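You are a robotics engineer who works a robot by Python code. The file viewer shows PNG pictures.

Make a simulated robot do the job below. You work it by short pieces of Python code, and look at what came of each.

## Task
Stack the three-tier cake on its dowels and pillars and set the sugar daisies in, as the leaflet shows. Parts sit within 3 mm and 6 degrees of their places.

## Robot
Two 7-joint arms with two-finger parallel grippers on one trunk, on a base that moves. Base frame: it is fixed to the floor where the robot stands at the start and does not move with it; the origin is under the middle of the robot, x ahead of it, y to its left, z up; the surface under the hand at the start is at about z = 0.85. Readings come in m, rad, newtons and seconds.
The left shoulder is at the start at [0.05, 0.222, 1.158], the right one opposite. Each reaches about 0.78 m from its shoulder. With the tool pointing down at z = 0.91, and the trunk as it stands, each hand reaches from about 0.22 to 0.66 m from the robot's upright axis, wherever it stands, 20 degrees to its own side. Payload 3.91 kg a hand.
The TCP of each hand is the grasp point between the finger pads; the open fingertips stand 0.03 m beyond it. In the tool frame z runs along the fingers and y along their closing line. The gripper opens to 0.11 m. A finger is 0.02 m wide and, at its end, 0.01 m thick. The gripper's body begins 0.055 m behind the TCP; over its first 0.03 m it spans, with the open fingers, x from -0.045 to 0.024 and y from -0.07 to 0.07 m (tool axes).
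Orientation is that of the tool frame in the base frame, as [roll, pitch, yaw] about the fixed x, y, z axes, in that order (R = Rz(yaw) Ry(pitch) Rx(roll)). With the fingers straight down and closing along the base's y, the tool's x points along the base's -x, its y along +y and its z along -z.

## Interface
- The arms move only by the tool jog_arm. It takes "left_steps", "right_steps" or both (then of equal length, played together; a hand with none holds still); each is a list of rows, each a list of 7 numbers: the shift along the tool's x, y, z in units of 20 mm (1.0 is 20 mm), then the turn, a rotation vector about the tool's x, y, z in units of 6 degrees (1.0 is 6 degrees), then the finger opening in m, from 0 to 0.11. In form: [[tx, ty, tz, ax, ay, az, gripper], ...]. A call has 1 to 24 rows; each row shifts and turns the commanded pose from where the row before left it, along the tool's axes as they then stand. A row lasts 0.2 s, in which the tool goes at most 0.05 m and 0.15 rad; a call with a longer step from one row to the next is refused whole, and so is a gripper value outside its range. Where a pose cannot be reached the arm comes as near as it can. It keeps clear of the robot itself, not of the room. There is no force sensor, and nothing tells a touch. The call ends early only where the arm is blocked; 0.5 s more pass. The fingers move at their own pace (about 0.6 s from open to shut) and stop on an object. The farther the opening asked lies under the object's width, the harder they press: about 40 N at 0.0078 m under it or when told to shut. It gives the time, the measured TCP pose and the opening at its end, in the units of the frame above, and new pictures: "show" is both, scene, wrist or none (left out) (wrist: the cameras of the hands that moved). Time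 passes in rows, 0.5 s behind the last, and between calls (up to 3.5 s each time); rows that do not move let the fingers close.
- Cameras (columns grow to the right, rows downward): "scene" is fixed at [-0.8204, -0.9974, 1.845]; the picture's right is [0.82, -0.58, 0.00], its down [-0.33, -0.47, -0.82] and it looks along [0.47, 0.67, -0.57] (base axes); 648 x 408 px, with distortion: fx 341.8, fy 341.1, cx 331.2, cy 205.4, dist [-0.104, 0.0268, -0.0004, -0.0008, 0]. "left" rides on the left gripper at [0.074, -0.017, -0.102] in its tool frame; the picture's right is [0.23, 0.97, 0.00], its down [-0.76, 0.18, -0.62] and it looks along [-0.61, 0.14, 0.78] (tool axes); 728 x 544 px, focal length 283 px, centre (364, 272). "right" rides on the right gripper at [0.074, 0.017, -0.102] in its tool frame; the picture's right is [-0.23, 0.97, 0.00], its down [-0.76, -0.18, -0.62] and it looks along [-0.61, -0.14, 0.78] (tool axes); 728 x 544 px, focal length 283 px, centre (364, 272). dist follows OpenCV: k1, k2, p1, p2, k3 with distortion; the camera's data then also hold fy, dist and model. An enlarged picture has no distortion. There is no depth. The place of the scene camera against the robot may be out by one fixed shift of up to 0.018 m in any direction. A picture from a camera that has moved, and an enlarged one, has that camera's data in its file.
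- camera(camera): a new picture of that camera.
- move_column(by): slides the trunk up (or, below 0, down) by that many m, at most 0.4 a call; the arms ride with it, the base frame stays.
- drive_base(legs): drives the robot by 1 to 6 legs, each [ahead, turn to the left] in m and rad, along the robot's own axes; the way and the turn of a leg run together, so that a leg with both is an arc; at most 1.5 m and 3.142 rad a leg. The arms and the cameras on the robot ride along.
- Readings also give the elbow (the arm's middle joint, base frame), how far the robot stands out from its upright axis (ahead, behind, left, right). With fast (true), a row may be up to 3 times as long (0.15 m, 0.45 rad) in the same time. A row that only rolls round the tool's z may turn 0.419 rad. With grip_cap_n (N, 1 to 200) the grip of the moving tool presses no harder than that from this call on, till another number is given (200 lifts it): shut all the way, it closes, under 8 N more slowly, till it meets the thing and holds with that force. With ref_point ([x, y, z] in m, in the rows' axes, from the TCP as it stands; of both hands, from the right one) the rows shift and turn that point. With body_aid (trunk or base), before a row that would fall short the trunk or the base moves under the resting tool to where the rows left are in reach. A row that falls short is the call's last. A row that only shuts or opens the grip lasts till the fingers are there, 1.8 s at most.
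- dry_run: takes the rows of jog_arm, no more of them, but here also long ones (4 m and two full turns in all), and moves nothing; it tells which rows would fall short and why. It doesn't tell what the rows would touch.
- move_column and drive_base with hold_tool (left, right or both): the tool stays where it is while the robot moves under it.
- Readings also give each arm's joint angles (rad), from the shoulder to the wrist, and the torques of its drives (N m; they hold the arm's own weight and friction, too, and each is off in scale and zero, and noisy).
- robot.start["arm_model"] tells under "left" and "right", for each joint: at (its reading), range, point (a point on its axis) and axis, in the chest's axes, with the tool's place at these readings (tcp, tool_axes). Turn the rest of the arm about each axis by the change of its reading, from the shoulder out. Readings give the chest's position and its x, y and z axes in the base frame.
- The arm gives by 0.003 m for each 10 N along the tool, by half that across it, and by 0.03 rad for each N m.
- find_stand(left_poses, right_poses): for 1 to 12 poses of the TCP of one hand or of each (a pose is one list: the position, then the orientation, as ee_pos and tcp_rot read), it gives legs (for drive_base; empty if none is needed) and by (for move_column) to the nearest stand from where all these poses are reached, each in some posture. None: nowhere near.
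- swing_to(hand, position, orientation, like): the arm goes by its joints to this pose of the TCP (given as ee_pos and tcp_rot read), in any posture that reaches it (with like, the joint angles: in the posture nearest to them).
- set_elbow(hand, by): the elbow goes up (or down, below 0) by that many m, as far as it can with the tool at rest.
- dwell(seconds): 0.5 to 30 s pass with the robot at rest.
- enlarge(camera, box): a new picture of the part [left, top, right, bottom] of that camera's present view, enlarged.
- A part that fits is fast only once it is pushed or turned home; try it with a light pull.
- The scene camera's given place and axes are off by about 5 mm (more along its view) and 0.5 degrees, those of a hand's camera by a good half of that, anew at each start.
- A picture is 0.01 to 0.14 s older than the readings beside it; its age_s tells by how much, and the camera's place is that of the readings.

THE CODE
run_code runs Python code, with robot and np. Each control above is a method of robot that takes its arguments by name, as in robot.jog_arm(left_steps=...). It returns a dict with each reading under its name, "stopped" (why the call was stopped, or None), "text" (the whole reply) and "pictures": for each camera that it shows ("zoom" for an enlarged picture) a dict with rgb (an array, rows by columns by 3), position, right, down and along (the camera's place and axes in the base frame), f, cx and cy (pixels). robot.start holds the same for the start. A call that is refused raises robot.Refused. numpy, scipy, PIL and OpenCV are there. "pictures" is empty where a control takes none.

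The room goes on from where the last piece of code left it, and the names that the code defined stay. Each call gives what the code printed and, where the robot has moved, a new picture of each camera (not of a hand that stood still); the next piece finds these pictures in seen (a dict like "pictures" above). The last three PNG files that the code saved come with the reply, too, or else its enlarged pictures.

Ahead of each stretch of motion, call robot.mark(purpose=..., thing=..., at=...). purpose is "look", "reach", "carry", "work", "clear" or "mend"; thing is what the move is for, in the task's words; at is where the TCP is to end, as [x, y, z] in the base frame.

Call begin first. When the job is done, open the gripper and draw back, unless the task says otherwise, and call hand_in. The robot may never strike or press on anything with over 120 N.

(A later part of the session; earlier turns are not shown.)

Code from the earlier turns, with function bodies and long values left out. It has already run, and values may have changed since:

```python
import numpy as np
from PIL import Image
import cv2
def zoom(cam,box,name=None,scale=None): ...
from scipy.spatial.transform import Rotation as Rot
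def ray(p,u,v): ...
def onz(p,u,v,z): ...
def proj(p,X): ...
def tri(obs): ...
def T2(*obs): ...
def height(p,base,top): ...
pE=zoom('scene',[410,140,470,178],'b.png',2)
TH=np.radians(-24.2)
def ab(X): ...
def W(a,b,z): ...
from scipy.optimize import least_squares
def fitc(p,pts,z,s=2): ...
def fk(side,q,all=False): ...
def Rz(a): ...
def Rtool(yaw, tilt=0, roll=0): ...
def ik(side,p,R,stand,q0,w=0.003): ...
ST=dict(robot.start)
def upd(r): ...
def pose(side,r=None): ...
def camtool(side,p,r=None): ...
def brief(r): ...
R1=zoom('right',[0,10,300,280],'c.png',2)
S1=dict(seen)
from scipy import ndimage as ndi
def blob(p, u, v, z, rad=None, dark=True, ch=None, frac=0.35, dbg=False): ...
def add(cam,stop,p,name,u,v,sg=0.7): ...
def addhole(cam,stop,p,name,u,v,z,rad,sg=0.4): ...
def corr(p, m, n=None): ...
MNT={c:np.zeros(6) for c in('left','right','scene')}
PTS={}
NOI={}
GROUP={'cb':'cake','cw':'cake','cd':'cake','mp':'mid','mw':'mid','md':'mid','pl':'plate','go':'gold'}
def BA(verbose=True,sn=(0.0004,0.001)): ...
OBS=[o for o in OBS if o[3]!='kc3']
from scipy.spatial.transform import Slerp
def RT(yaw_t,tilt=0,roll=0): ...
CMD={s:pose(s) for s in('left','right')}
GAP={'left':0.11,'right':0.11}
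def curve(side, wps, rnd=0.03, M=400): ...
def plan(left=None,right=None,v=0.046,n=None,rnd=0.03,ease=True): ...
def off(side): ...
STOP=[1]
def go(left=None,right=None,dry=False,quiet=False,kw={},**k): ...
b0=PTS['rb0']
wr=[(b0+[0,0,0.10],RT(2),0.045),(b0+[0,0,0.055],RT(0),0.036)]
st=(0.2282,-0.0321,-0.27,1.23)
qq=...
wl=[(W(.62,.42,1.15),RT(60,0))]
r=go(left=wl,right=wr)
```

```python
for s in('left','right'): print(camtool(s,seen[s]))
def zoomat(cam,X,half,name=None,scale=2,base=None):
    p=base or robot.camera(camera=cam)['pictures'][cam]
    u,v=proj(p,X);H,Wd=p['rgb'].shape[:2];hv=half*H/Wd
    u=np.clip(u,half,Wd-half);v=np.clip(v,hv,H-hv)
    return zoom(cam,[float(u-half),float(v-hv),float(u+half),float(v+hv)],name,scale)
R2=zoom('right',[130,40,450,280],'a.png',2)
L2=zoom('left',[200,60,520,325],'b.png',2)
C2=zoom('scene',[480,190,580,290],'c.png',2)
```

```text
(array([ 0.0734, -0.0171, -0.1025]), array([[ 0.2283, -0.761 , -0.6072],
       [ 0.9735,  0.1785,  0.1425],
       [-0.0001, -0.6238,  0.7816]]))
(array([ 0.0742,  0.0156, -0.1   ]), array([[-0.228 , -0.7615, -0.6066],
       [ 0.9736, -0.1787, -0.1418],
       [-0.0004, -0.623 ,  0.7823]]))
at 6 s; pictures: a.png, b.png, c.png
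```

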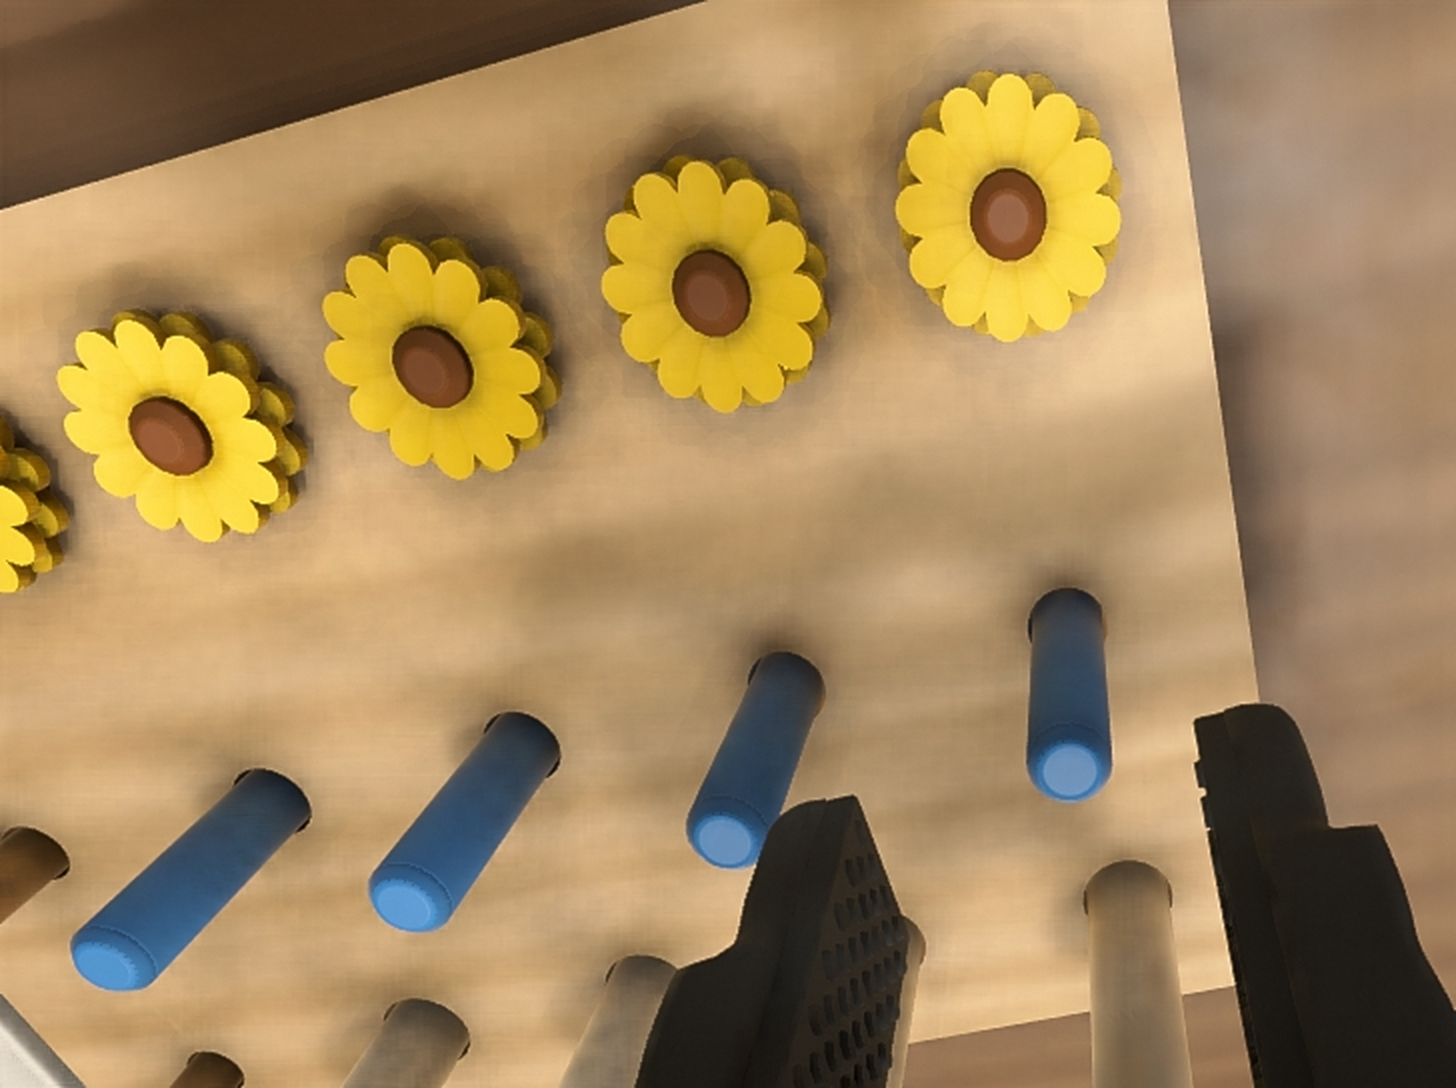

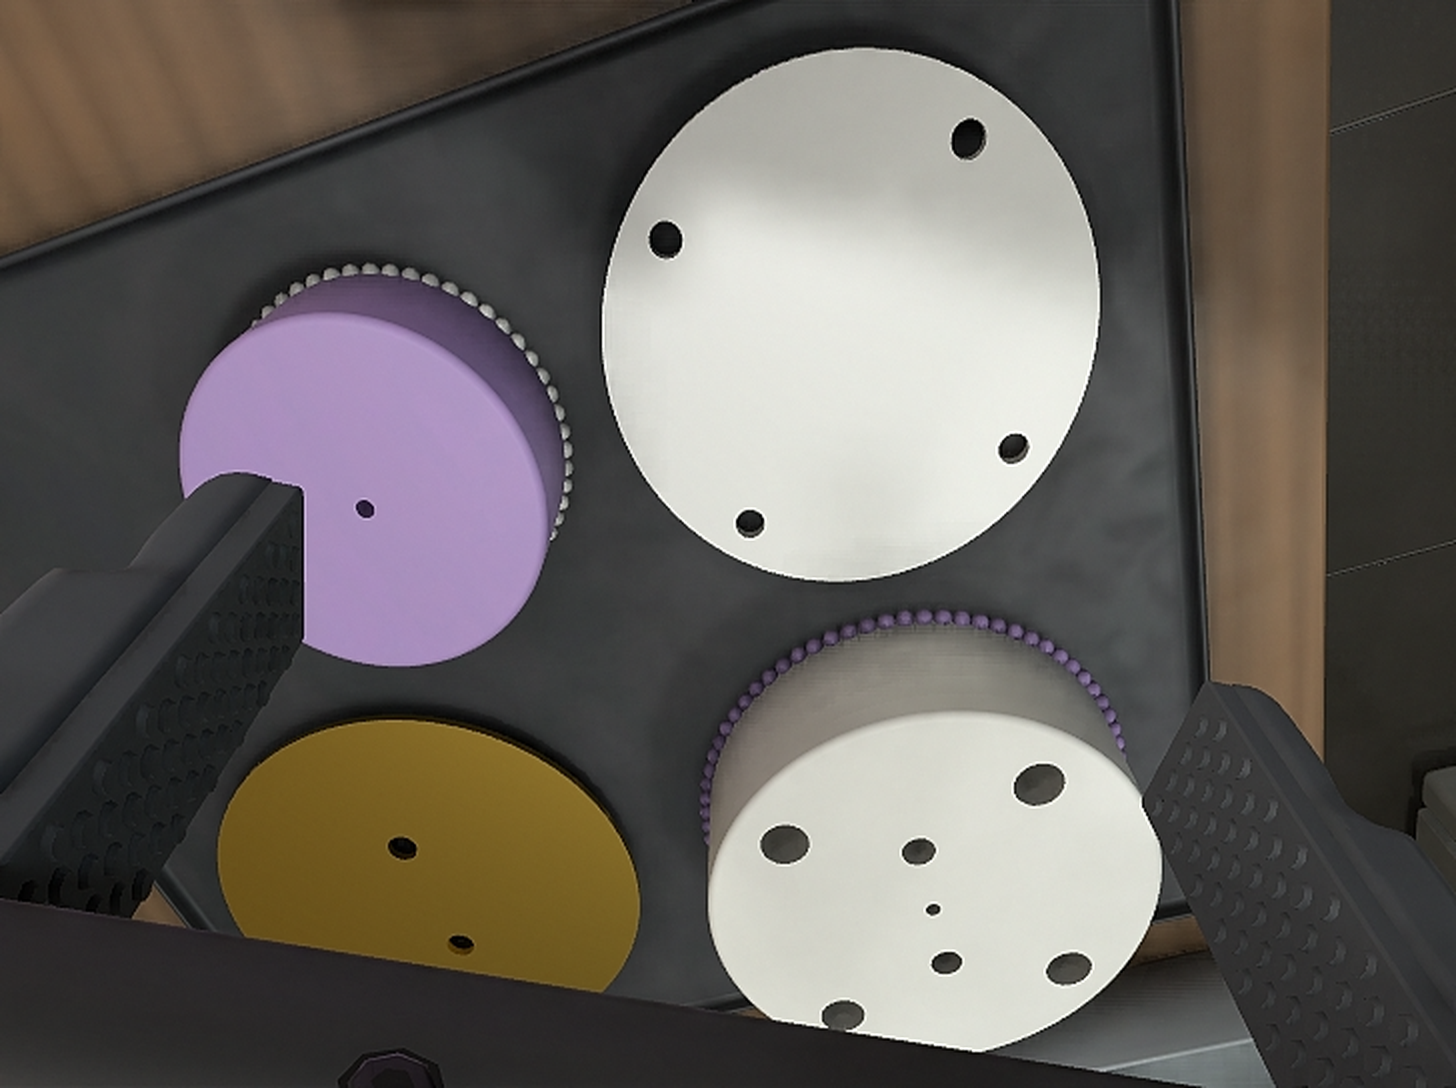

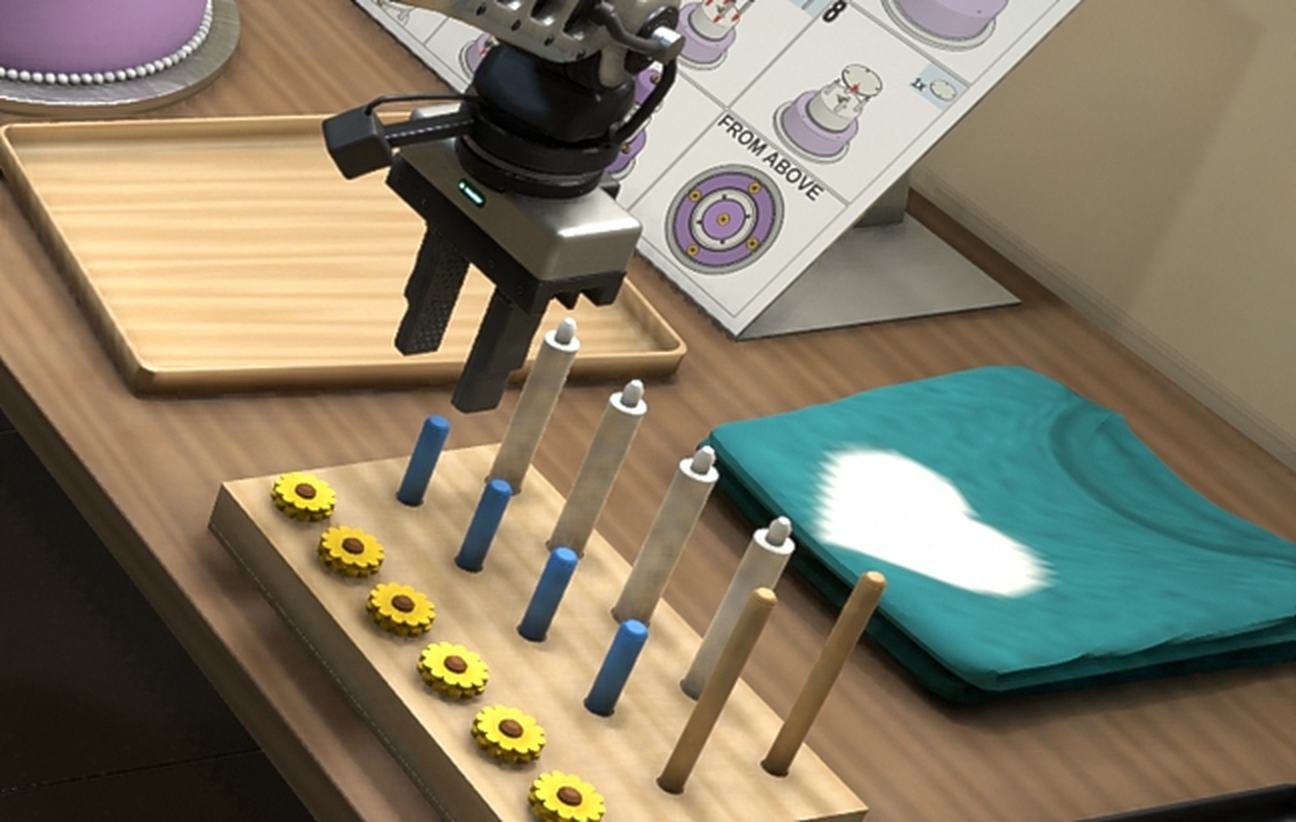

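```python
for n,(u,v) in dict(rb0=(1069,770),rb1=(723,840),rb2=(405,906),rb3=(107,966),rd0=(1008,216),rd1=(707,295),rd2=(426,369),rd3=(163,438)).items(): add('right',2,R2,n,u/2,v/2,0.8)
for n,(u,v,r) in dict(mp0=(1039,784,.0085),mp1=(1069,968,.0085),mp2=(843,1015,.0085),mp3=(785,844,.0085),mw0=(918,851,.006),mw1=(946,962,.006),md=(933,909,.003)).items(): addhole('left',2,L2,n,u/2,v/2,.926,r)
for n,(u,v,r) in dict(pl0=(968,138,.005),pl1=(1013,448,.005),pl2=(750,523,.005),pl3=(665,239,.005)).items(): addhole('left',2,L2,n,u/2,v/2,.871,r)
for n,(u,v,r) in dict(go0=(402,847,.006),go1=(461,944,.006)).items(): addhole('left',2,L2,n,u/2,v/2,.871,r,0.8)
addhole('left',2,L2,'td',365/2,509/2,.915,.003)
addhole('scene',0,pE,'td',883/2,395/2,.915,.003,0.8)
add('scene',0,pE,'go0',846/2,291/2,1);add('scene',0,pE,'go1',764/2,215/2,1)
BA(sn=(0.0001,0.0003))
CT={'left':[],'right':[]}
def logct(side,p,r=None):
    a,b=camtool(side,p,r);CT[side].append((a,b))
CT['left']+=[(np.array(x),None) for x in([0.0744,-0.0155,-0.1032],[0.0741,-0.0174,-0.102],[0.0734,-0.0171,-0.1025])]
CT['right']+=[(np.array(x),None) for x in([0.0744,0.0175,-0.1028],[0.0754,0.0173,-0.1026],[0.0742,0.0156,-0.1])]
zc=np.array([-0.6074,-0.1422,0.7816]);zc/=np.linalg.norm(zc);xc=np.array([-0.228,0.9737,0]);xc-=zc*(xc@zc);xc/=np.linalg.norm(xc)
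NOM={'right':(np.array([0.0742,0.0172,-0.1022]),np.array([xc,np.cross(zc,xc),zc]).T)}
zc=zc*[1,-1,1];xc=xc*[-1,1,1];NOM['left']=(np.array([0.0742,-0.0172,-0.1022]),np.array([xc,np.cross(zc,xc),zc]).T)
def tcp(side,p):
    C=np.array([p['right'],p['down'],p['along']]).T;U,_,Vt=np.linalg.svd(C);R=U@Vt@NOM[side][1].T
    return np.array(p['position'])-R@NOM[side][0],R
P,R=tcp('right',R2);print(ab(P),ab(P-CMD['right'][0])*1000)
cR2=corr(R2,MNT['right'])
g=0.036/2
print(proj(cR2,[P+R@np.array(x) for x in[(.01,-g,.03),(-.01,-g,.03),(.01,g,.03),(-.01,g,.03)]])*2)
P1,R1_=tcp('right',S1['right']);g=0.055
print(proj(corr(S1['right'],MNT['right']),[P1+R1_@np.array(x) for x in[(.01,-g,.03),(-.01,-g,.03),(.01,g,.03),(-.01,g,.03)]]))
print(proj(corr(R1,MNT['right']),[P1+R1_@np.array(x) for x in[(.01,-g,.03),(-.01,-g,.03)]])*2)
```

```text
mp0 [519.7 392.5] d=17.1 mm e=0.08
mp1 [534.5 484.6] d=17.0 mm e=0.12
mp2 [421.5 507.9] d=17.0 mm e=0.12
mp3 [392.5 422.4] d=17.1 mm e=0.09
mw0 [459.4 425.9] d=11.7 mm e=0.10
mw1 [473.4 481.6] d=11.6 mm e=0.08
md [466.7 454.9] d=5.2 mm e=0.06
pl0 [484.4  69.8] d=9.7 mm e=0.06
pl1 [506.9 224.5] d=9.7 mm e=0.07
pl2 [375.1 262. ] d=9.7 mm e=0.08
pl3 [332.9 120.1] d=9.7 mm e=0.07
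go0 [201.3 424.3] d=11.7 mm e=0.11
go1 [230.5 472.6] d=11.4 mm e=0.16
td [182.6 254.6] d=5.4 mm e=0.06
td [441.6 197.8] d=5.0 mm e=0.16
rms 0.34 bad []
left [-0.7  1.2  1.8 -0.7  1.7  6.4] +- [1.  1.4 1.7 2.4 1.5 2. ]
right [ 0.8 -0.3 -1.7 -5.2 12.1  7.2] +- [1.4 1.3 1.6 2.6 2.7 1.7]
scene [-3.3  0.  25.1  8.4  4.7  6.6] +- [4.2 3.7 3.  1.9 2.2 2.5]
cb0 [ 0.6088 -0.112   0.9455] ab [0.6013 0.1474 0.9455] +- [1.  1.1 1.7]
cb1 [ 0.6439 -0.0353  0.9455] ab [0.6018 0.2318 0.9455] +- [0.9 1.2 1.7]
cb2 [ 0.7209 -0.0703  0.9455] ab [0.6864 0.2314 0.9455] +- [1.1 1.3 1.7]
cb3 [ 0.6859 -0.1472  0.9455] ab [0.6859 0.1469 0.9455] +- [1.2 1.2 1.7]
cd0 [ 0.5678 -0.0469  0.9455] ab [0.5371 0.19   0.9455] +- [0.8 1.  1.7]
cd1 [0.7091 0.0056 0.9455] ab [0.6445 0.2958 0.9455] +- [1.  1.3 1.7]
cd2 [ 0.7622 -0.1355  0.9455] ab [0.7507 0.1889 0.9455] +- [1.3 1.4 1.7]
cd3 [ 0.6207 -0.1881  0.9455] ab [0.6432 0.0829 0.9455] +- [1.1 1.1 1.7]
cw0 [ 0.6533 -0.1165  0.9455] ab [0.6436 0.1615 0.9455] +- [1.  1.2 1.7]
cw1 [ 0.6765 -0.0658  0.9455] ab [0.644  0.2173 0.9455] +- [1.  1.2 1.7]
go0 [0.985  0.1993 0.8717] ab [0.8168 0.5855 0.8717] +- [1.7 1.7 2.4]
go1 [1.0088 0.2498 0.8717] ab [0.8178 0.6414 0.8717] +- [1.9 1.8 2.4]
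kc0 [ 0.3022 -0.4948  0.8878] ab [ 0.4784 -0.3274  0.8878] +- [1.6 1.2 2.1]
md [0.8191 0.3269 0.9275] ab [0.6131 0.6339 0.9275] +- [1.1 1.2 2.1]
mp0 [0.7601 0.3055 0.9275] ab [0.5681 0.5902 0.9275] +- [0.9 1.1 2.1]
mp1 [0.7977 0.3855 0.9275] ab [0.5695 0.6786 0.9275] +- [1.1 1.2 2.1]
mp2 [0.8781 0.3482 0.9275] ab [0.6582 0.6775 0.9275] +- [1.2 1.3 2.1]
mp3 [0.8405 0.2681 0.9275] ab [0.6567 0.5891 0.9275] +- [1.  1.2 2.1]
mw0 [0.8072 0.3017 0.9275] ab [0.6126 0.6061 0.9275] +- [1.  1.2 2.1]
mw1 [0.8309 0.352  0.9275] ab [0.6136 0.6617 0.9275] +- [1.1 1.2 2.1]
pl0 [0.6696 0.1473 0.8726] ab [0.5504 0.4088 0.8726] +- [0.7 0.9 1.9]
pl1 [0.7072 0.2275 0.8726] ab [0.5519 0.4974 0.8726] +- [0.8 1.  1.9]
pl2 [0.7875 0.1899 0.8726] ab [0.6404 0.496  0.8726] +- [0.9 1.1 1.9]
pl3 [0.7499 0.1096 0.8726] ab [0.639  0.4074 0.8726] +- [0.8 1.1 1.9]
rb0 [ 0.3704 -0.5588  0.9407] ab [ 0.5669 -0.3579  0.9407] +- [1.6 1.1 1.9]
rb1 [ 0.3497 -0.6038  0.9406] ab [ 0.5665 -0.4073  0.9406] +- [1.6 1.1 2. ]
rb2 [ 0.3294 -0.6486  0.9402] ab [ 0.5663 -0.4565  0.9402] +- [1.5 1.1 2. ]
rb3 [ 0.3089 -0.6933  0.94  ] ab [ 0.5659 -0.5057  0.94  ] +- [1.5 1.2 2. ]
rd0 [ 0.3186 -0.5295  0.9004] ab [ 0.5076 -0.3523  0.9004] +- [1.6 1.1 2. ]
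rd1 [ 0.3013 -0.5673  0.9003] ab [ 0.5074 -0.394   0.9003] +- [1.5 1.  2. ]
rd2 [ 0.284  -0.6052  0.9   ] ab [ 0.5071 -0.4356  0.9   ] +- [1.5 1.  2. ]
rd3 [ 0.2668 -0.6428  0.9   ] ab [ 0.5068 -0.4769  0.9   ] +- [1.5 1.1 2.1]
rd4 [ 0.2492 -0.6809  0.8997] ab [ 0.5064 -0.519   0.8997] +- [1.5 1.1 2.1]
rp1 [ 0.3991 -0.6266  0.9981] ab [ 0.6209 -0.4079  0.9981] +- [1.6 1.2 1.9]
rp2 [ 0.3787 -0.6716  0.9975] ab [ 0.6207 -0.4573  0.9975] +- [1.6 1.2 2. ]
rp3 [ 0.358  -0.7166  0.9976] ab [ 0.6202 -0.5068  0.9976] +- [1.6 1.3 2. ]
td [0.8599 0.0982 0.9127] ab [0.744  0.4421 0.9127] +- [1.  1.3 2. ]
[ 0.5647 -0.3612  0.9959] [-1.1785 -1.6029 -1.2972]
[[ 869.5847  813.1816]
 [ 920.419   951.9798]
 [1175.8294  746.1382]
 [1204.117   894.4127]]
[[256.1647 233.6172]
 [271.8712 262.278 ]
 [463.0113 188.3341]
 [463.4267 223.4082]]
[[1032.1808  901.1019]
 [1095.4841 1016.6164]]
at 6 s; pictures: none, as the robot has not moved
```

```python
def bright(p,name,gam=0.5,scale=2):
    im=(255*(p['rgb']/255.)**gam).astype(np.uint8);Image.fromarray(im).resize((im.shape[1]*scale,im.shape[0]*scale),Image.LANCZOS).save(name)
F2=zoom('right',[260,185,460,335]);bright(F2,'a.png')
FL2a=zoom('left',[150,160,310,280]);bright(FL2a,'b.png',.7)
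FL2b=zoom('left',[440,215,600,335]);bright(FL2b,'c.png',.7)
```

```text
at 6 s; pictures: a.png, b.png, c.png
```

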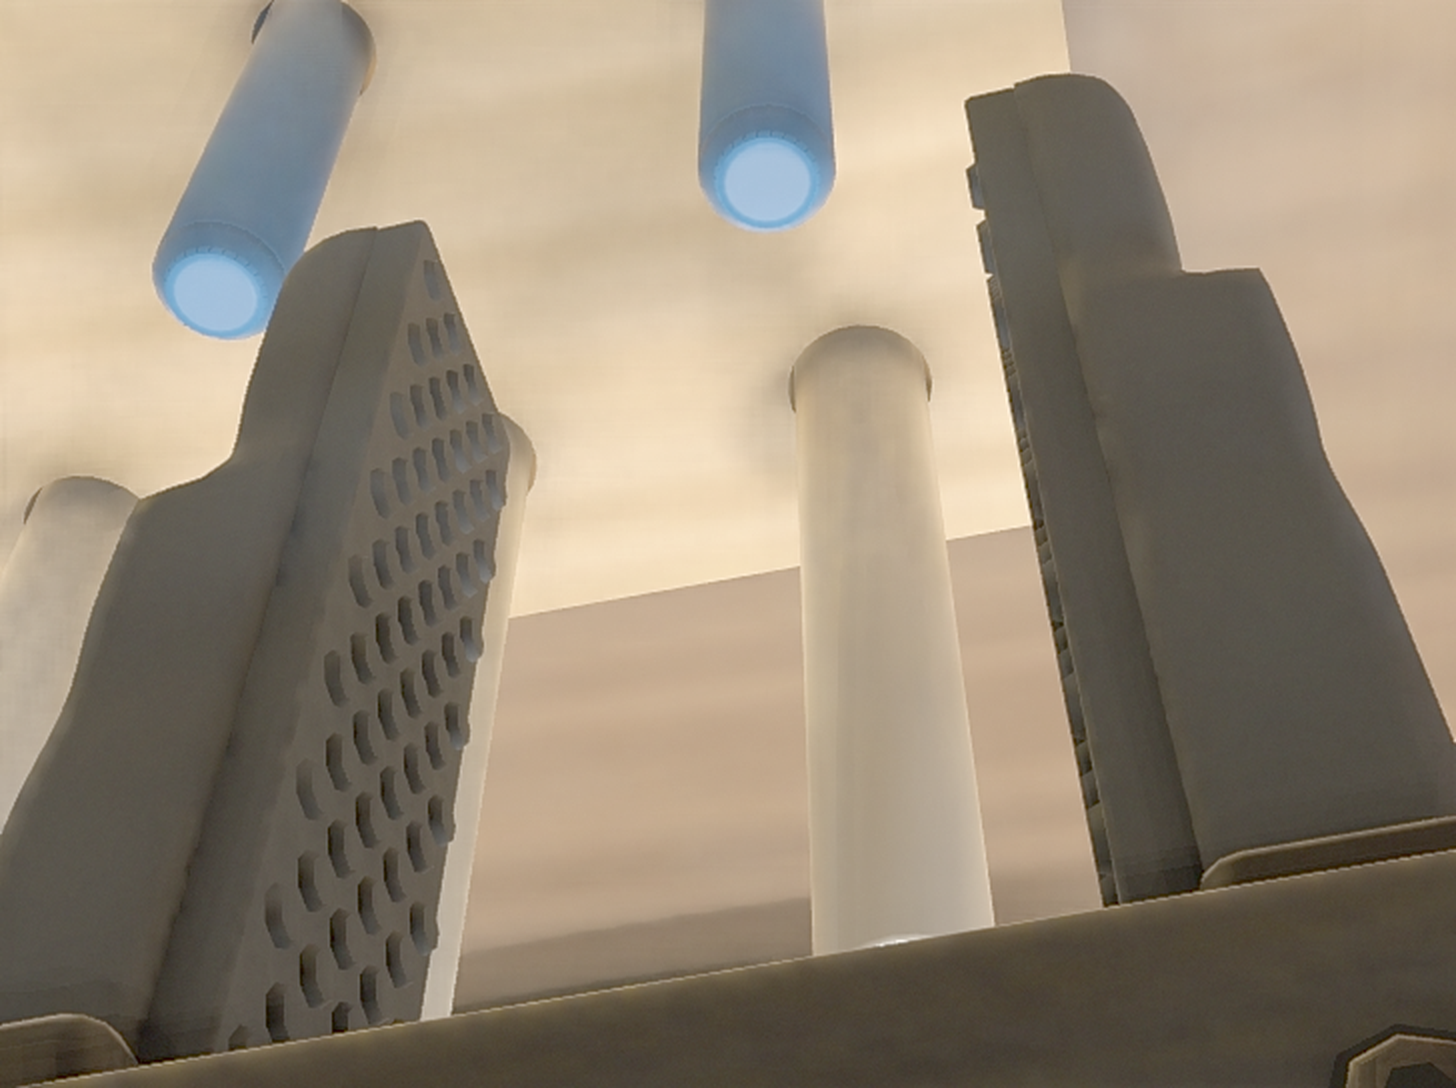

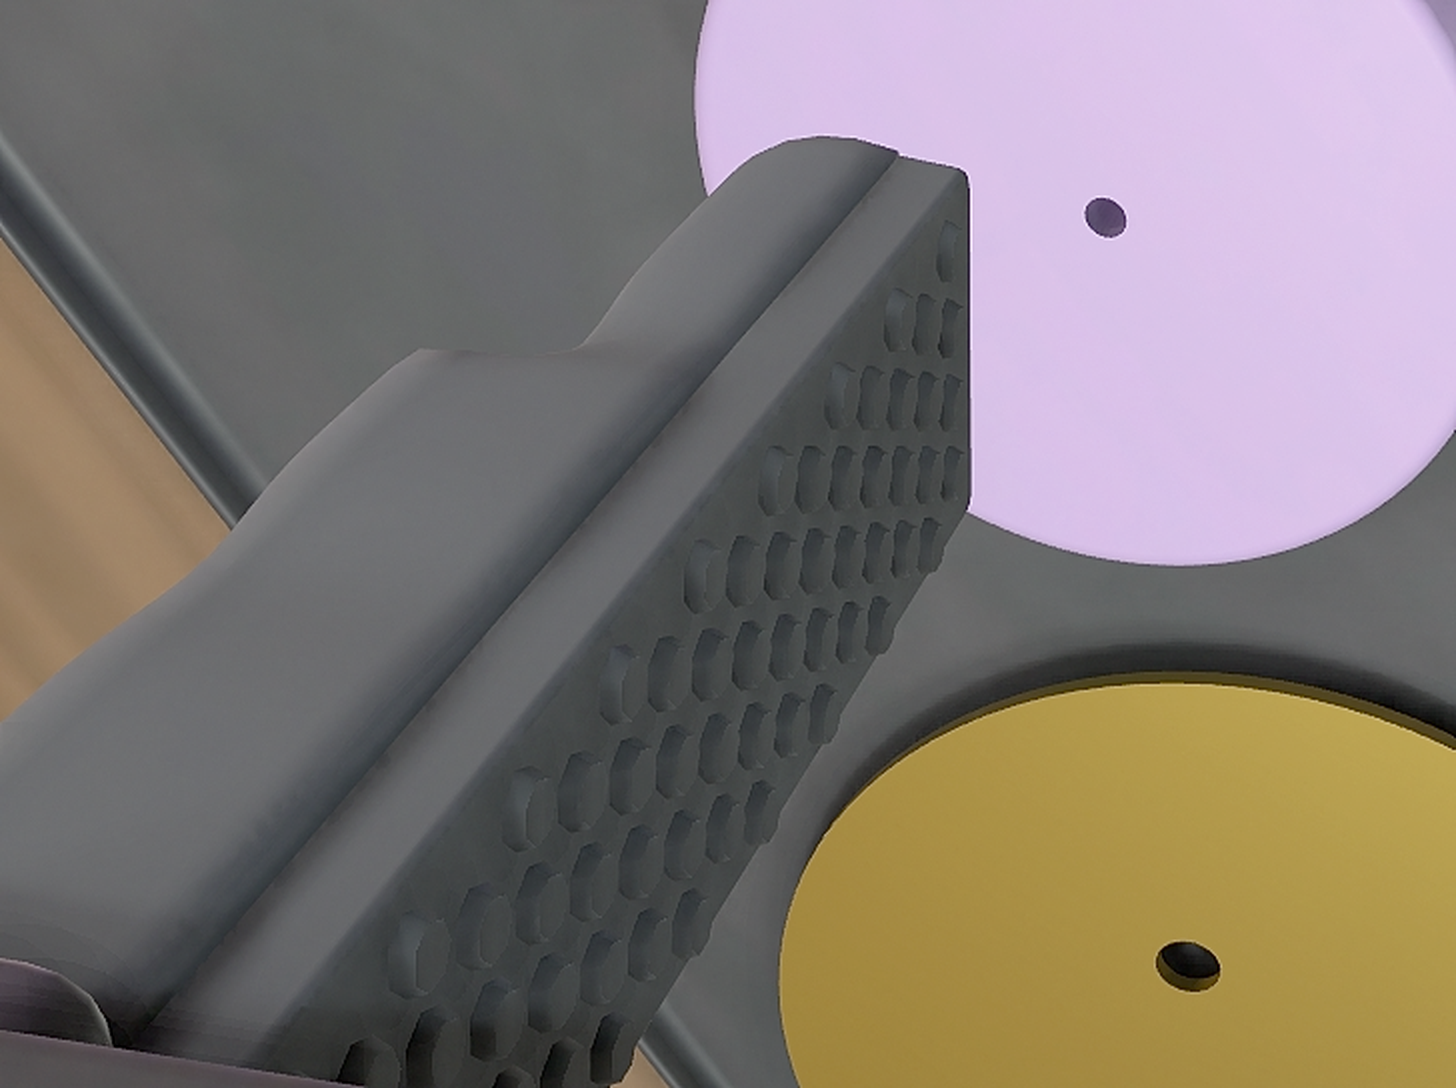

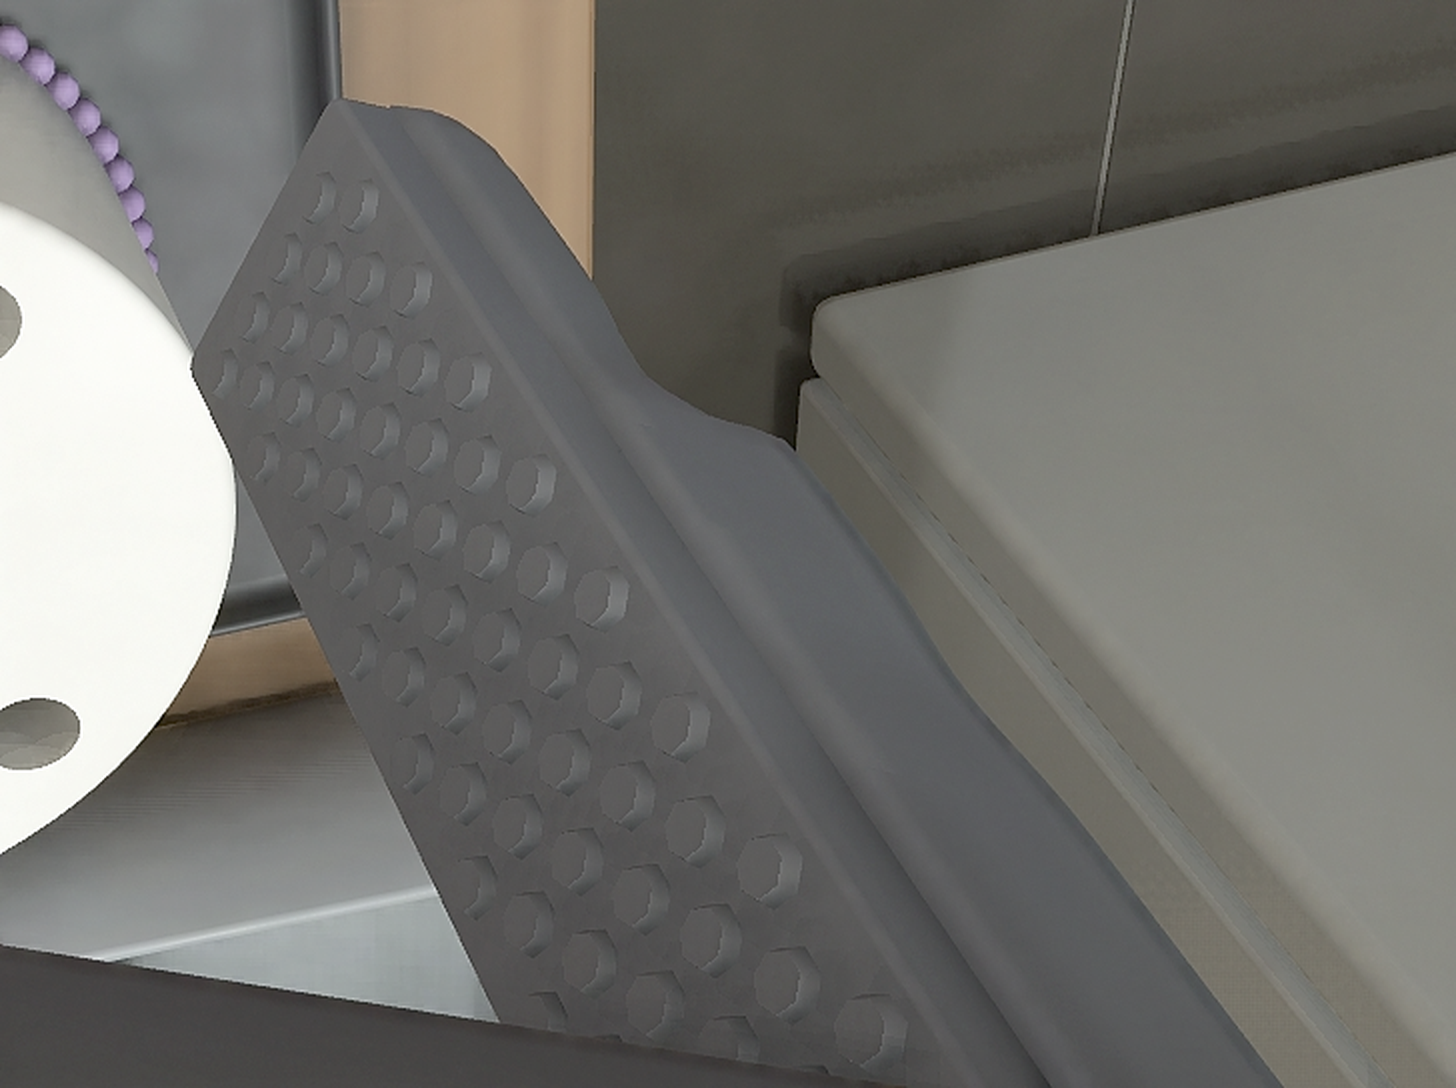

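```python
def nrm(p,u,v): return np.array([(u-p['cx'])/p['f'],(v-p['cy'])/p['f']])
FO=[('right',+1,-1,.036,nrm(F2,427/2,220/2)),('right',+1,1,.036,nrm(F2,964/2,99/2)),
('right',+1,-1,.1104,nrm(R1,1006/2,889/2)),('right',-1,-1,.1104,nrm(R1,1074/2,1006/2)),
('right',+1,1,.1104,nrm(S1['right'],471,180)),
('left',1,-1,.11,nrm(FL2a,968/2,169/2)),('left',-1,-1,.11,nrm(FL2a,970/2,510/2)),('left',1,1,.11,nrm(FL2b,340/2,97/2)),('left',-1,1,.11,nrm(FL2b,192/2,367/2))]
def t2c(side,X,m=None):
    m=MNT[side] if m is None else m
    Xc=(np.array(X)-NOM[side][0])@NOM[side][1]-m[:3];return Rot.from_rotvec(m[3:]).inv().apply(Xc)
def fres(x,M):
    out=[]
    for s,sx,sy,g,o in FO:
        c=t2c(s,[x[0] if sx>0 else x[1],sy*(g/2+x[3]),x[2]],M[s]);out.append((c[:2]/c[2]-o)*c[2])
    return np.concatenate(out)
for M in (MNT,{'left':np.zeros(6),'right':np.zeros(6)}):
    s=least_squares(lambda x:fres(x,M),[.01,-.01,.03,0]);print(s.x,(s.fun*1000).round(2).reshape(-1,2).T)
s=least_squares(lambda x:np.r_[fres(x,{'left':x[4:10],'right':x[10:16]})/.00015,x[4:]/np.tile(np.r_[[.002]*3,[.004]*3],2)],np.r_[.01,-.01,.03,0,np.zeros(12)]);print(s.x[:4],(s.x[4:]*1000).round(1),s.fun[:18].round(1))
```

```text
[ 0.0141 -0.0055  0.0277  0.001 ] [[-1.1  -1.37 -0.22 -0.54 -1.96 -1.71 -1.69 -0.88 -0.9 ]
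 [-0.18  0.03 -0.4  -0.35  0.78 -0.08 -0.13  0.09  0.3 ]]
[ 0.0179 -0.0004  0.0216 -0.0011] [[ 1.5  -0.71  0.46  0.06  1.18 -0.75 -0.8  -0.08  0.07]
 [-1.13 -0.38 -1.06 -1.1  -0.08  0.56 -0.01  1.35  1.1 ]]
[ 0.0157 -0.0037  0.0269  0.0008] [-1.1  0.5 -0.3 -0.6 -0.7  6.3  0.7 -0.9  0.   0.8  2.3  7.8] [-1.2 -1.  -1.2 -0.9  1.1 -0.7  0.1  1.   1.2  1.6 -0.2  0.6  0.1 -1.2 -0.3  0.1  0.3  0.5]
at 6 s; pictures: none, as the robot has not moved
```

```python
Mf={'left':s.x[4:10].copy(),'right':s.x[10:16].copy()}
def tray(side,p,u,v,m=None):
    m=MNT[side] if m is None else m
    o=NOM[side][0]+NOM[side][1]@m[:3];d=NOM[side][1]@Rot.from_rotvec(m[3:]).apply(np.r_[nrm(p,u,v),1]);return o,d/np.linalg.norm(d)
def ony(side,p,u,v,y,m=None):
    o,d=tray(side,p,u,v,m);return o+d*(y-o[1])/d[1]
for p,y,pts in [(FL2a,-.0558,[(968,169),(600,625),(245,1060),(970,510),(800,785),(622,1080)]),(FL2b,.0558,[(340,97),(640,590),(950,1075),(192,367),(350,705),(498,1020)])]:
    print(np.array([ony('left',p,u/2,v/2,y,Mf['left']) for u,v in pts]).T*1000)
# fingers as seen by the scene camera
P,R=tcp('right',R2);cC2=corr(C2,MNT['scene'])
im=np.array(Image.fromarray(C2['rgb']).resize((648*4,411*4),Image.LANCZOS))
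for sx in(.0157,-.0037):
    for y in(.0188,.028,-.0188,-.028):
        u,v=proj(cC2,P+R@np.array([sx,y,.027]))*4;cv2.circle(im,(int(u),int(v)),3,(255,0,0),-1)
Image.fromarray(im[300:1000,600:1400]).save('a.png')
```

```text
[[ 15.7179  15.8543  16.0762  -3.9994  -4.105   -4.5108]
 [-55.8    -55.8    -55.8    -55.8    -55.8    -55.8   ]
 [ 27.1632 -19.2993 -44.8351  26.9793  -0.5864 -21.8712]]
[[ 15.744   15.1442  15.3058  -3.8161  -3.8291  -3.795 ]
 [ 55.8     55.8     55.8     55.8     55.8     55.8   ]
 [ 26.9385 -16.0817 -43.3038  27.1479  -3.5976 -24.9638]]
at 6 s; pictures: a.png
```

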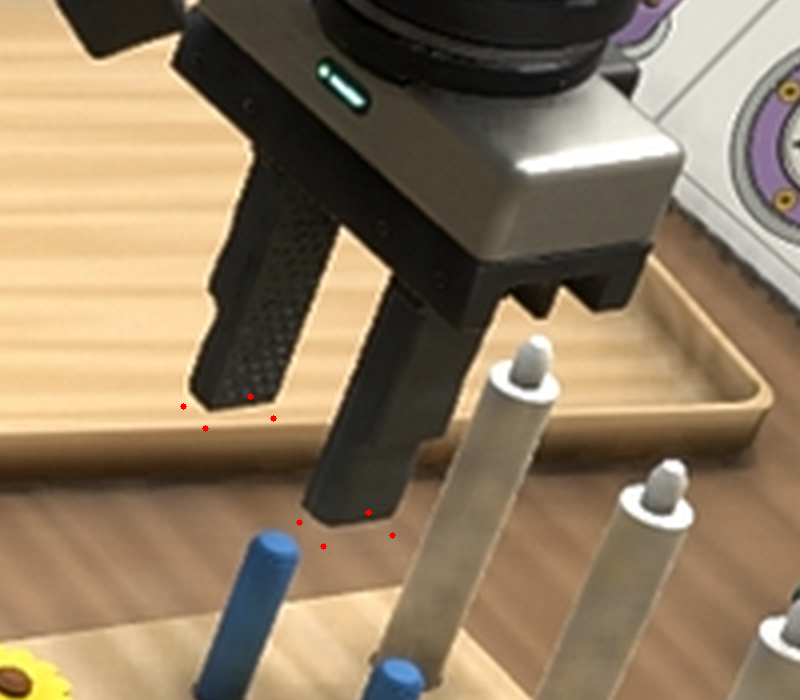

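```python
GROUP.update({'rb':'rblue','rd':'rdaisy','rp':'rpil'})
FO2=[('left',1,-1,.11,nrm(FL2a,245/2,1060/2)),('left',-1,-1,.11,nrm(FL2a,622/2,1080/2)),('left',1,1,.11,nrm(FL2b,950/2,1075/2)),('left',-1,1,.11,nrm(FL2b,498/2,1020/2))]
FS=[(C2,tcp('right',R2),sx,sy,.036,(u+600)/4,(v+300)/4) for sx,sy,u,v in[(1,-1,305,505),(1,1,212,411),(-1,1,274,401)]]
FING=np.array([.0157,-.0037,.027,.0008])
def BA(verbose=True,sn=(0.0001,0.0003)):
    global FING
    names=sorted({o[3] for o in OBS});stops=sorted({(o[0],o[1]) for o in OBS if o[0]!='scene'})
    for n in names:
        if n not in PTS:
            ob=[(o[2],o[4],o[5]) for o in OBS if o[3]==n]
            PTS[n]=tri(ob)[0] if len({tuple(o[0]['position']) for o in ob})>1 else onz(*ob[0],0.93)
    cams=['left','right','scene'];ni={n:i for i,n in enumerate(names)};si={s:i for i,s in enumerate(stops)}
    x0=np.r_[np.concatenate([MNT[c] for c in cams]),np.concatenate([NOI.get(s,np.zeros(6)) for s in stops]),np.concatenate([PTS[n] for n in names]),FING]
    C=np.array([np.array([o[2]['right'],o[2]['down'],o[2]['along']]).T for o in OBS]);U,_,Vt=np.linalg.svd(C);C=U@Vt
    O=np.array([o[2]['position'] for o in OBS]);F=np.array([o[2]['f'] for o in OBS])
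    xy=np.array([[(o[4]-o[2]['cx'])/o[2]['f'],(o[5]-o[2]['cy'])/o[2]['f']] for o in OBS]);sg=np.array([o[6] for o in OBS])
    ci=np.array([cams.index(o[0]) for o in OBS]);sI=np.array([si.get((o[0],o[1]),len(stops)) for o in OBS]);pi=np.array([ni[o[3]] for o in OBS])
    grp={}
    for n in names:
        if n[:2] in GROUP: grp.setdefault(GROUP[n[:2]]+n.partition('@')[2],[]).append(ni[n])
    ns=len(stops)
    def f(x):
        M=x[:18].reshape(3,6);N=x[18:18+6*ns].reshape(-1,6);P=x[18+6*ns:-4].reshape(-1,3);fg=x[-4:]
        m=M[ci]+np.r_[N,np.zeros((1,6))][sI]
        Xc=np.einsum('nji,nj->ni',C,P[pi]-O)-m[:,:3];Xc=Rot.from_rotvec(m[:,3:]).inv().apply(Xc)
        e=((Xc[:,:2]/Xc[:,2:]-xy)*(F/sg)[:,None]).ravel()
        pr=np.r_[(M[:2]/np.r_[[.002]*3,[.005]*3]).ravel(),M[2]/np.r_[[.012]*3,[.008]*3],(N/np.r_[[sn[0]]*3,[sn[1]]*3]).ravel()]
        g=[(P[i,2]-P[i,2].mean())/0.0001 for i in grp.values()]
        MM={'left':M[0],'right':M[1]}
        ex=[fres(fg,MM)/0.0002]
        for s_,sx,sy,gp,o in FO2:
            X=ony(s_,{'cx':0,'cy':0,'f':1},o[0],o[1],sy*(gp/2+fg[3]),MM[s_]);ex.append([(X[0]-(fg[0] if sx>0 else fg[1]))/0.0004])
        for p,(Pt,Rt),sx,sy,gp,u,v in FS: ex.append((proj(corr(p,M[2]),Pt+Rt@np.array([fg[0] if sx>0 else fg[1],sy*(gp/2+fg[3]),fg[2]]))-[u,v])/0.6)
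        return np.concatenate([e,pr]+g+ex+[(P[:,2]-0.93)/0.3])
    s=least_squares(f,x0,x_scale=0.001,loss='soft_l1',f_scale=2.5,max_nfev=30)
    x=s.x;FING=x[-4:]
    for i,c in enumerate(cams): MNT[c]=x[6*i:6*i+6]
    for st,i in si.items(): NOI[st]=x[18+6*i:24+6*i]
    cov=np.linalg.pinv(s.jac.T@s.jac);sd=np.sqrt(np.diag(cov))
    for n,i in ni.items(): PTS[n]=x[18+6*ns+3*i:][:3]
    e=s.fun[:2*len(OBS)].reshape(-1,2)
    print('rms',np.sqrt((e**2).mean()).round(2),'cost',round(s.cost,1),'bad',[(o[0],o[1],o[3],ee.round(1)) for o,ee in zip(OBS,e) if np.abs(ee).max()>3],'finger',FING*1000,sd[-4:]*1000)
    for i,c in enumerate(cams): print(c,(MNT[c]*1000).round(1),'+-',(sd[6*i:6*i+6]*1000).round(1))
    if verbose:
        for n,i in ni.items():
            if verbose is True or n[:2] in verbose: print(n,'ab',ab(PTS[n]),'+-',(sd[18+6*ns+3*i:][:3]*1000).round(1))
BA(['rb','cb','rd','pl'])
for k,v in NOI.items(): print(k,(v*1000).round(2))
BA(['rb','cb'],sn=(0.0007,0.0015))
for k,v in NOI.items(): print(k,(v*1000).round(2))
```

```text
rms 0.42 cost 39.9 bad [] finger [14.502  -4.887  25.6369  0.4556] [0.818  0.8359 1.5183 0.1885]
left [-1.7  2.   0.2 -1.   1.1  7.3] +- [0.4 1.2 1.2 1.7 1.2 0.8]
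right [-0.4 -0.1  0.5 -4.6 10.4 10.8] +- [0.4 1.1 1.2 2.3 1.8 1.1]
scene [-3.7  6.8 23.  11.8  5.   6.7] +- [3.5 3.1 2.7 1.4 1.7 2. ]
cb0 ab [0.6025 0.1468 0.945 ] +- [0.7 0.3 1.5]
cb1 ab [0.6032 0.2317 0.945 ] +- [0.7 0.3 1.5]
cb2 ab [0.6882 0.2313 0.945 ] +- [0.8 0.4 1.5]
cb3 ab [0.6877 0.1463 0.945 ] +- [0.8 0.4 1.5]
pl0 ab [0.5513 0.4085 0.8733] +- [0.5 0.5 1.6]
pl1 ab [0.5528 0.4973 0.8733] +- [0.5 0.6 1.6]
pl2 ab [0.6416 0.4959 0.8733] +- [0.6 0.6 1.6]
pl3 ab [0.6401 0.407  0.8733] +- [0.6 0.5 1.6]
rb0 ab [ 0.5683 -0.3596  0.9383] +- [0.8 0.4 1.5]
rb1 ab [ 0.5676 -0.4092  0.9383] +- [0.8 0.5 1.5]
rb2 ab [ 0.567  -0.4582  0.9382] +- [0.7 0.5 1.5]
rb3 ab [ 0.5663 -0.5073  0.9382] +- [0.7 0.6 1.5]
rd0 ab [ 0.5087 -0.3538  0.8979] +- [0.8 0.4 1.5]
rd1 ab [ 0.5083 -0.3955  0.8979] +- [0.8 0.4 1.5]
rd2 ab [ 0.5078 -0.4371  0.8978] +- [0.8 0.5 1.5]
rd3 ab [ 0.5073 -0.4785  0.8978] +- [0.7 0.5 1.5]
rd4 ab [ 0.5068 -0.5204  0.8978] +- [0.8 0.7 1.5]
('left', 1) [-0.01 -0.01 -0.   -0.01  0.05 -0.03]
('right', 0) [ 0.01 -0.1   0.01  0.24  0.03  0.14]
('right', 1) [-0.03  0.1   0.06 -0.33  0.02 -0.1 ]
('left', 2) [ 0.01 -0.    0.01  0.03 -0.03  0.07]
('right', 2) [ 0.01 -0.05 -0.06  0.13 -0.02 -0.03]
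rms 0.27 cost 26.2 bad [] finger [13.6807 -5.7548 26.4721  0.6778] [1.1697 1.1948 1.5749 0.2015]
left [-1.8  2.4  0.8 -0.   0.2  7.6] +- [0.5 1.3 1.3 2.3 2.2 1.2]
right [ 0.7  0.7  1.1 -0.5  4.8  9.4] +- [0.5 1.3 1.3 3.8 3.  1.9]
scene [-7.7  3.4 17.5  9.6  5.8  8.1] +- [4.2 3.4 3.4 1.7 2.1 2.2]
cb0 ab [0.6024 0.1466 0.9442] +- [1.3 0.7 1.6]
cb1 ab [0.6031 0.2316 0.9442] +- [1.4 0.7 1.6]
cb2 ab [0.6881 0.231  0.9442] +- [1.5 0.8 1.6]
cb3 ab [0.6876 0.146  0.9442] +- [1.5 0.8 1.6]
rb0 ab [ 0.5685 -0.3599  0.9373] +- [1.3 0.6 1.7]
rb1 ab [ 0.5678 -0.4099  0.9373] +- [1.3 0.7 1.7]
rb2 ab [ 0.5672 -0.4594  0.9373] +- [1.3 0.8 1.7]
rb3 ab [ 0.5665 -0.509   0.9373] +- [1.3 0.9 1.7]
('left', 1) [-0.16 -0.43 -0.17  0.27  0.86  0.37]
('right', 0) [ 0.41 -0.92  0.12  1.41  0.31  0.35]
('right', 1) [-0.13  0.09  0.62 -0.9   0.4   1.11]
('left', 2) [ 0.23  0.02  0.44  0.29 -0.3   0.94]
('right', 2) [-0.19 -0.33 -0.59  0.31 -0.45 -0.93]
at 6 s; pictures: none, as the robot has not moved
```

```python
BA(False,sn=(0.0005,0.001))
def est(side,p,stop=None): return tcp(side,corr(p,NOI.get((side,stop or STOP[0]),np.zeros(6))))
P,R=est('right',R2);OFF={'right':P-CMD['right'][0],'left':est('left',L2)[0]-CMD['left'][0]};print({k:ab(v)*1000 for k,v in OFF.items()})
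Rg=RT(0);tgt=PTS['rb0']-Rg@np.array([0.004,0,0.028-0.017]);print(ab(tgt))
robot.mark(purpose='reach',thing='blue dowel',at=list(tgt))
go(right=[(tgt-OFF['right'],Rg,0.03)],n=4)
r=go(right=[(None,None,0.005)],n=1)
R3=zoom('right',[260,150,460,300]);bright(R3,'a.png',.7)
print(ab(tcp('right',R3)[0]-CMD['right'][0])*1000)
```

```text
rms 0.3 cost 29.1 bad [] finger [13.645  -5.7762 26.3387  0.6391] [1.0666 1.0902 1.5721 0.1973]
left [-1.8  2.5  0.8  0.1  0.7  7.6] +- [0.4 1.3 1.3 2.1 1.9 1.1]
right [ 0.5  0.7  1.1 -1.   6.2  9.9] +- [0.5 1.2 1.3 3.6 2.8 1.8]
scene [-6.5  4.1 18.4 10.1  5.5  8. ] +- [4.  3.3 3.2 1.6 2.  2.2]
{'right': array([-1.7183, -1.6781, -1.0587]), 'left': array([ 0.2374,  0.2413, -1.8386])}
[ 0.5727 -0.3599  0.9484]
t 7.7 stop 3 right ab [ 0.5735 -0.3579  0.9473] off mm [-0.9  0.3 -2.2] deg [-0.15 -0.    0.27] gap 0.0302 q [ 0.33  1.82 -0.86  1.98  1.59 -1.01  0.41] tau [4.52, 9.93, 4.16, -0.49, 0.02, -0.14, -0.09] chest [0.2295, -0.0317, 1.2329]
t 8.7 stop 4 right ab [ 0.5735 -0.3579  0.9474] off mm [-0.9  0.3 -2.1] deg [-0.15 -0.    0.27] gap 0.0106 q [ 0.33  1.82 -0.86  1.98  1.59 -1.01  0.41] tau [4.8, 10.38, 3.68, 0.2, -0.02, 0.01, -0.03] chest [0.2295, -0.0316, 1.2329]
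[-0.5929 -1.467  -1.5423]
at 9 s; pictures: scene, right, a.png
```

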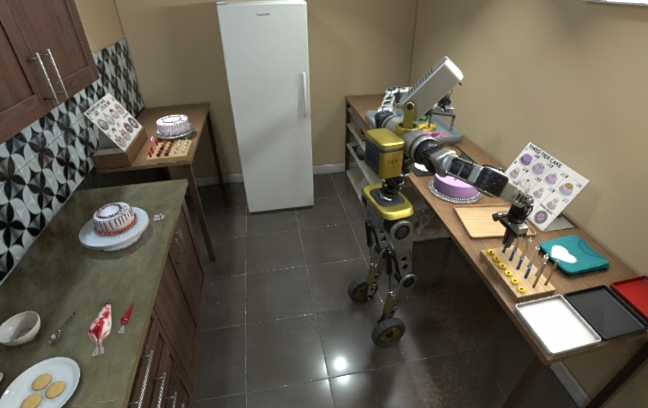

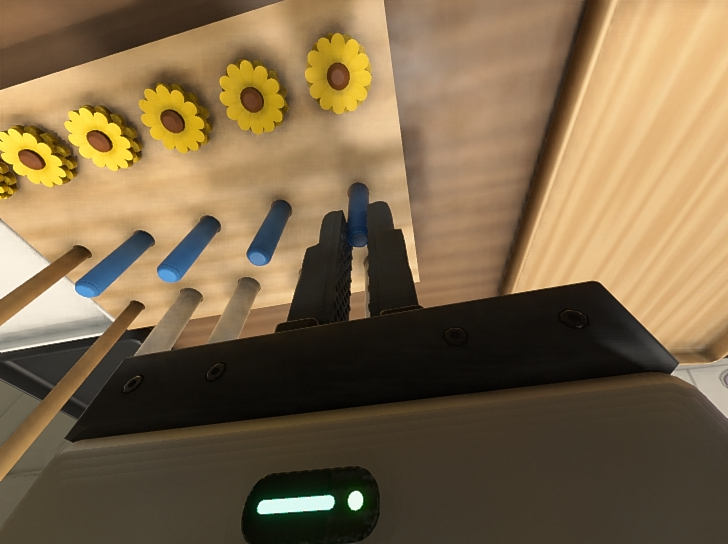

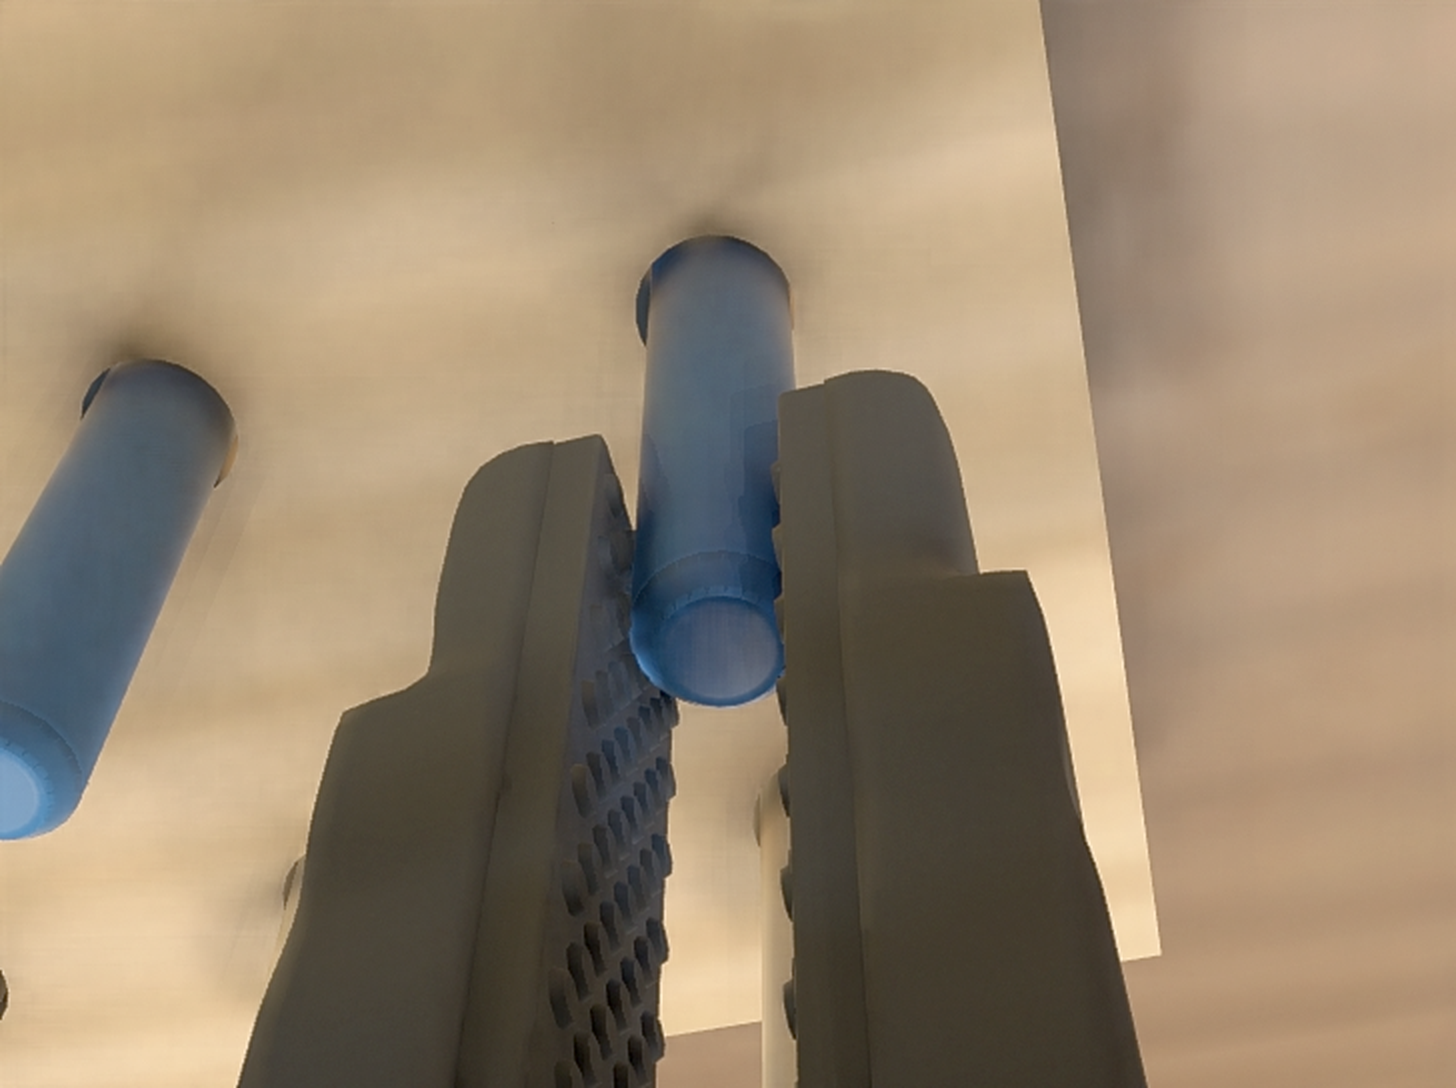

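```python
R3b=zoom('right',[0,10,400,310],'a.png',2)
add('right',4,R3,'hb0',716/2,295/2,1.5)
topT=ony('right',R3,720/2,648/2,0);print('top in tool by y=0',topT)
P,R=tcp('right',R3);print('rack top pt in tool',R.T@(PTS['rb0']-P), 'top by z',ab(onz(corr(R3,MNT['right']),720/2,648/2,PTS['rb0'][2])))
OBS.pop()
P0=CMD['right'][0];Rc=RT(35)
hov=PTS['cb0']-Rc@np.array([0.004,0,0.116])
wr=[(P0+[0,0,0.06],None),(P0+W(0.0,0.06,0.125),RT(5)),(hov+W(0,-.06,0.012),RT(32)),(hov-OFF['right'],Rc)]
wl=[(W(.55,.45,1.08),RT(108,-68))]
go(left=wl,right=wr,dry=True)
```

```text
top in tool by y=0 [0.0047 0.     0.0105]
rack top pt in tool [ 0.0051 -0.0002  0.0105] top by z [ 0.5691 -0.3597  0.9374]
15 rows; every row is in reach
at 9 s; pictures: scene, a.png
```

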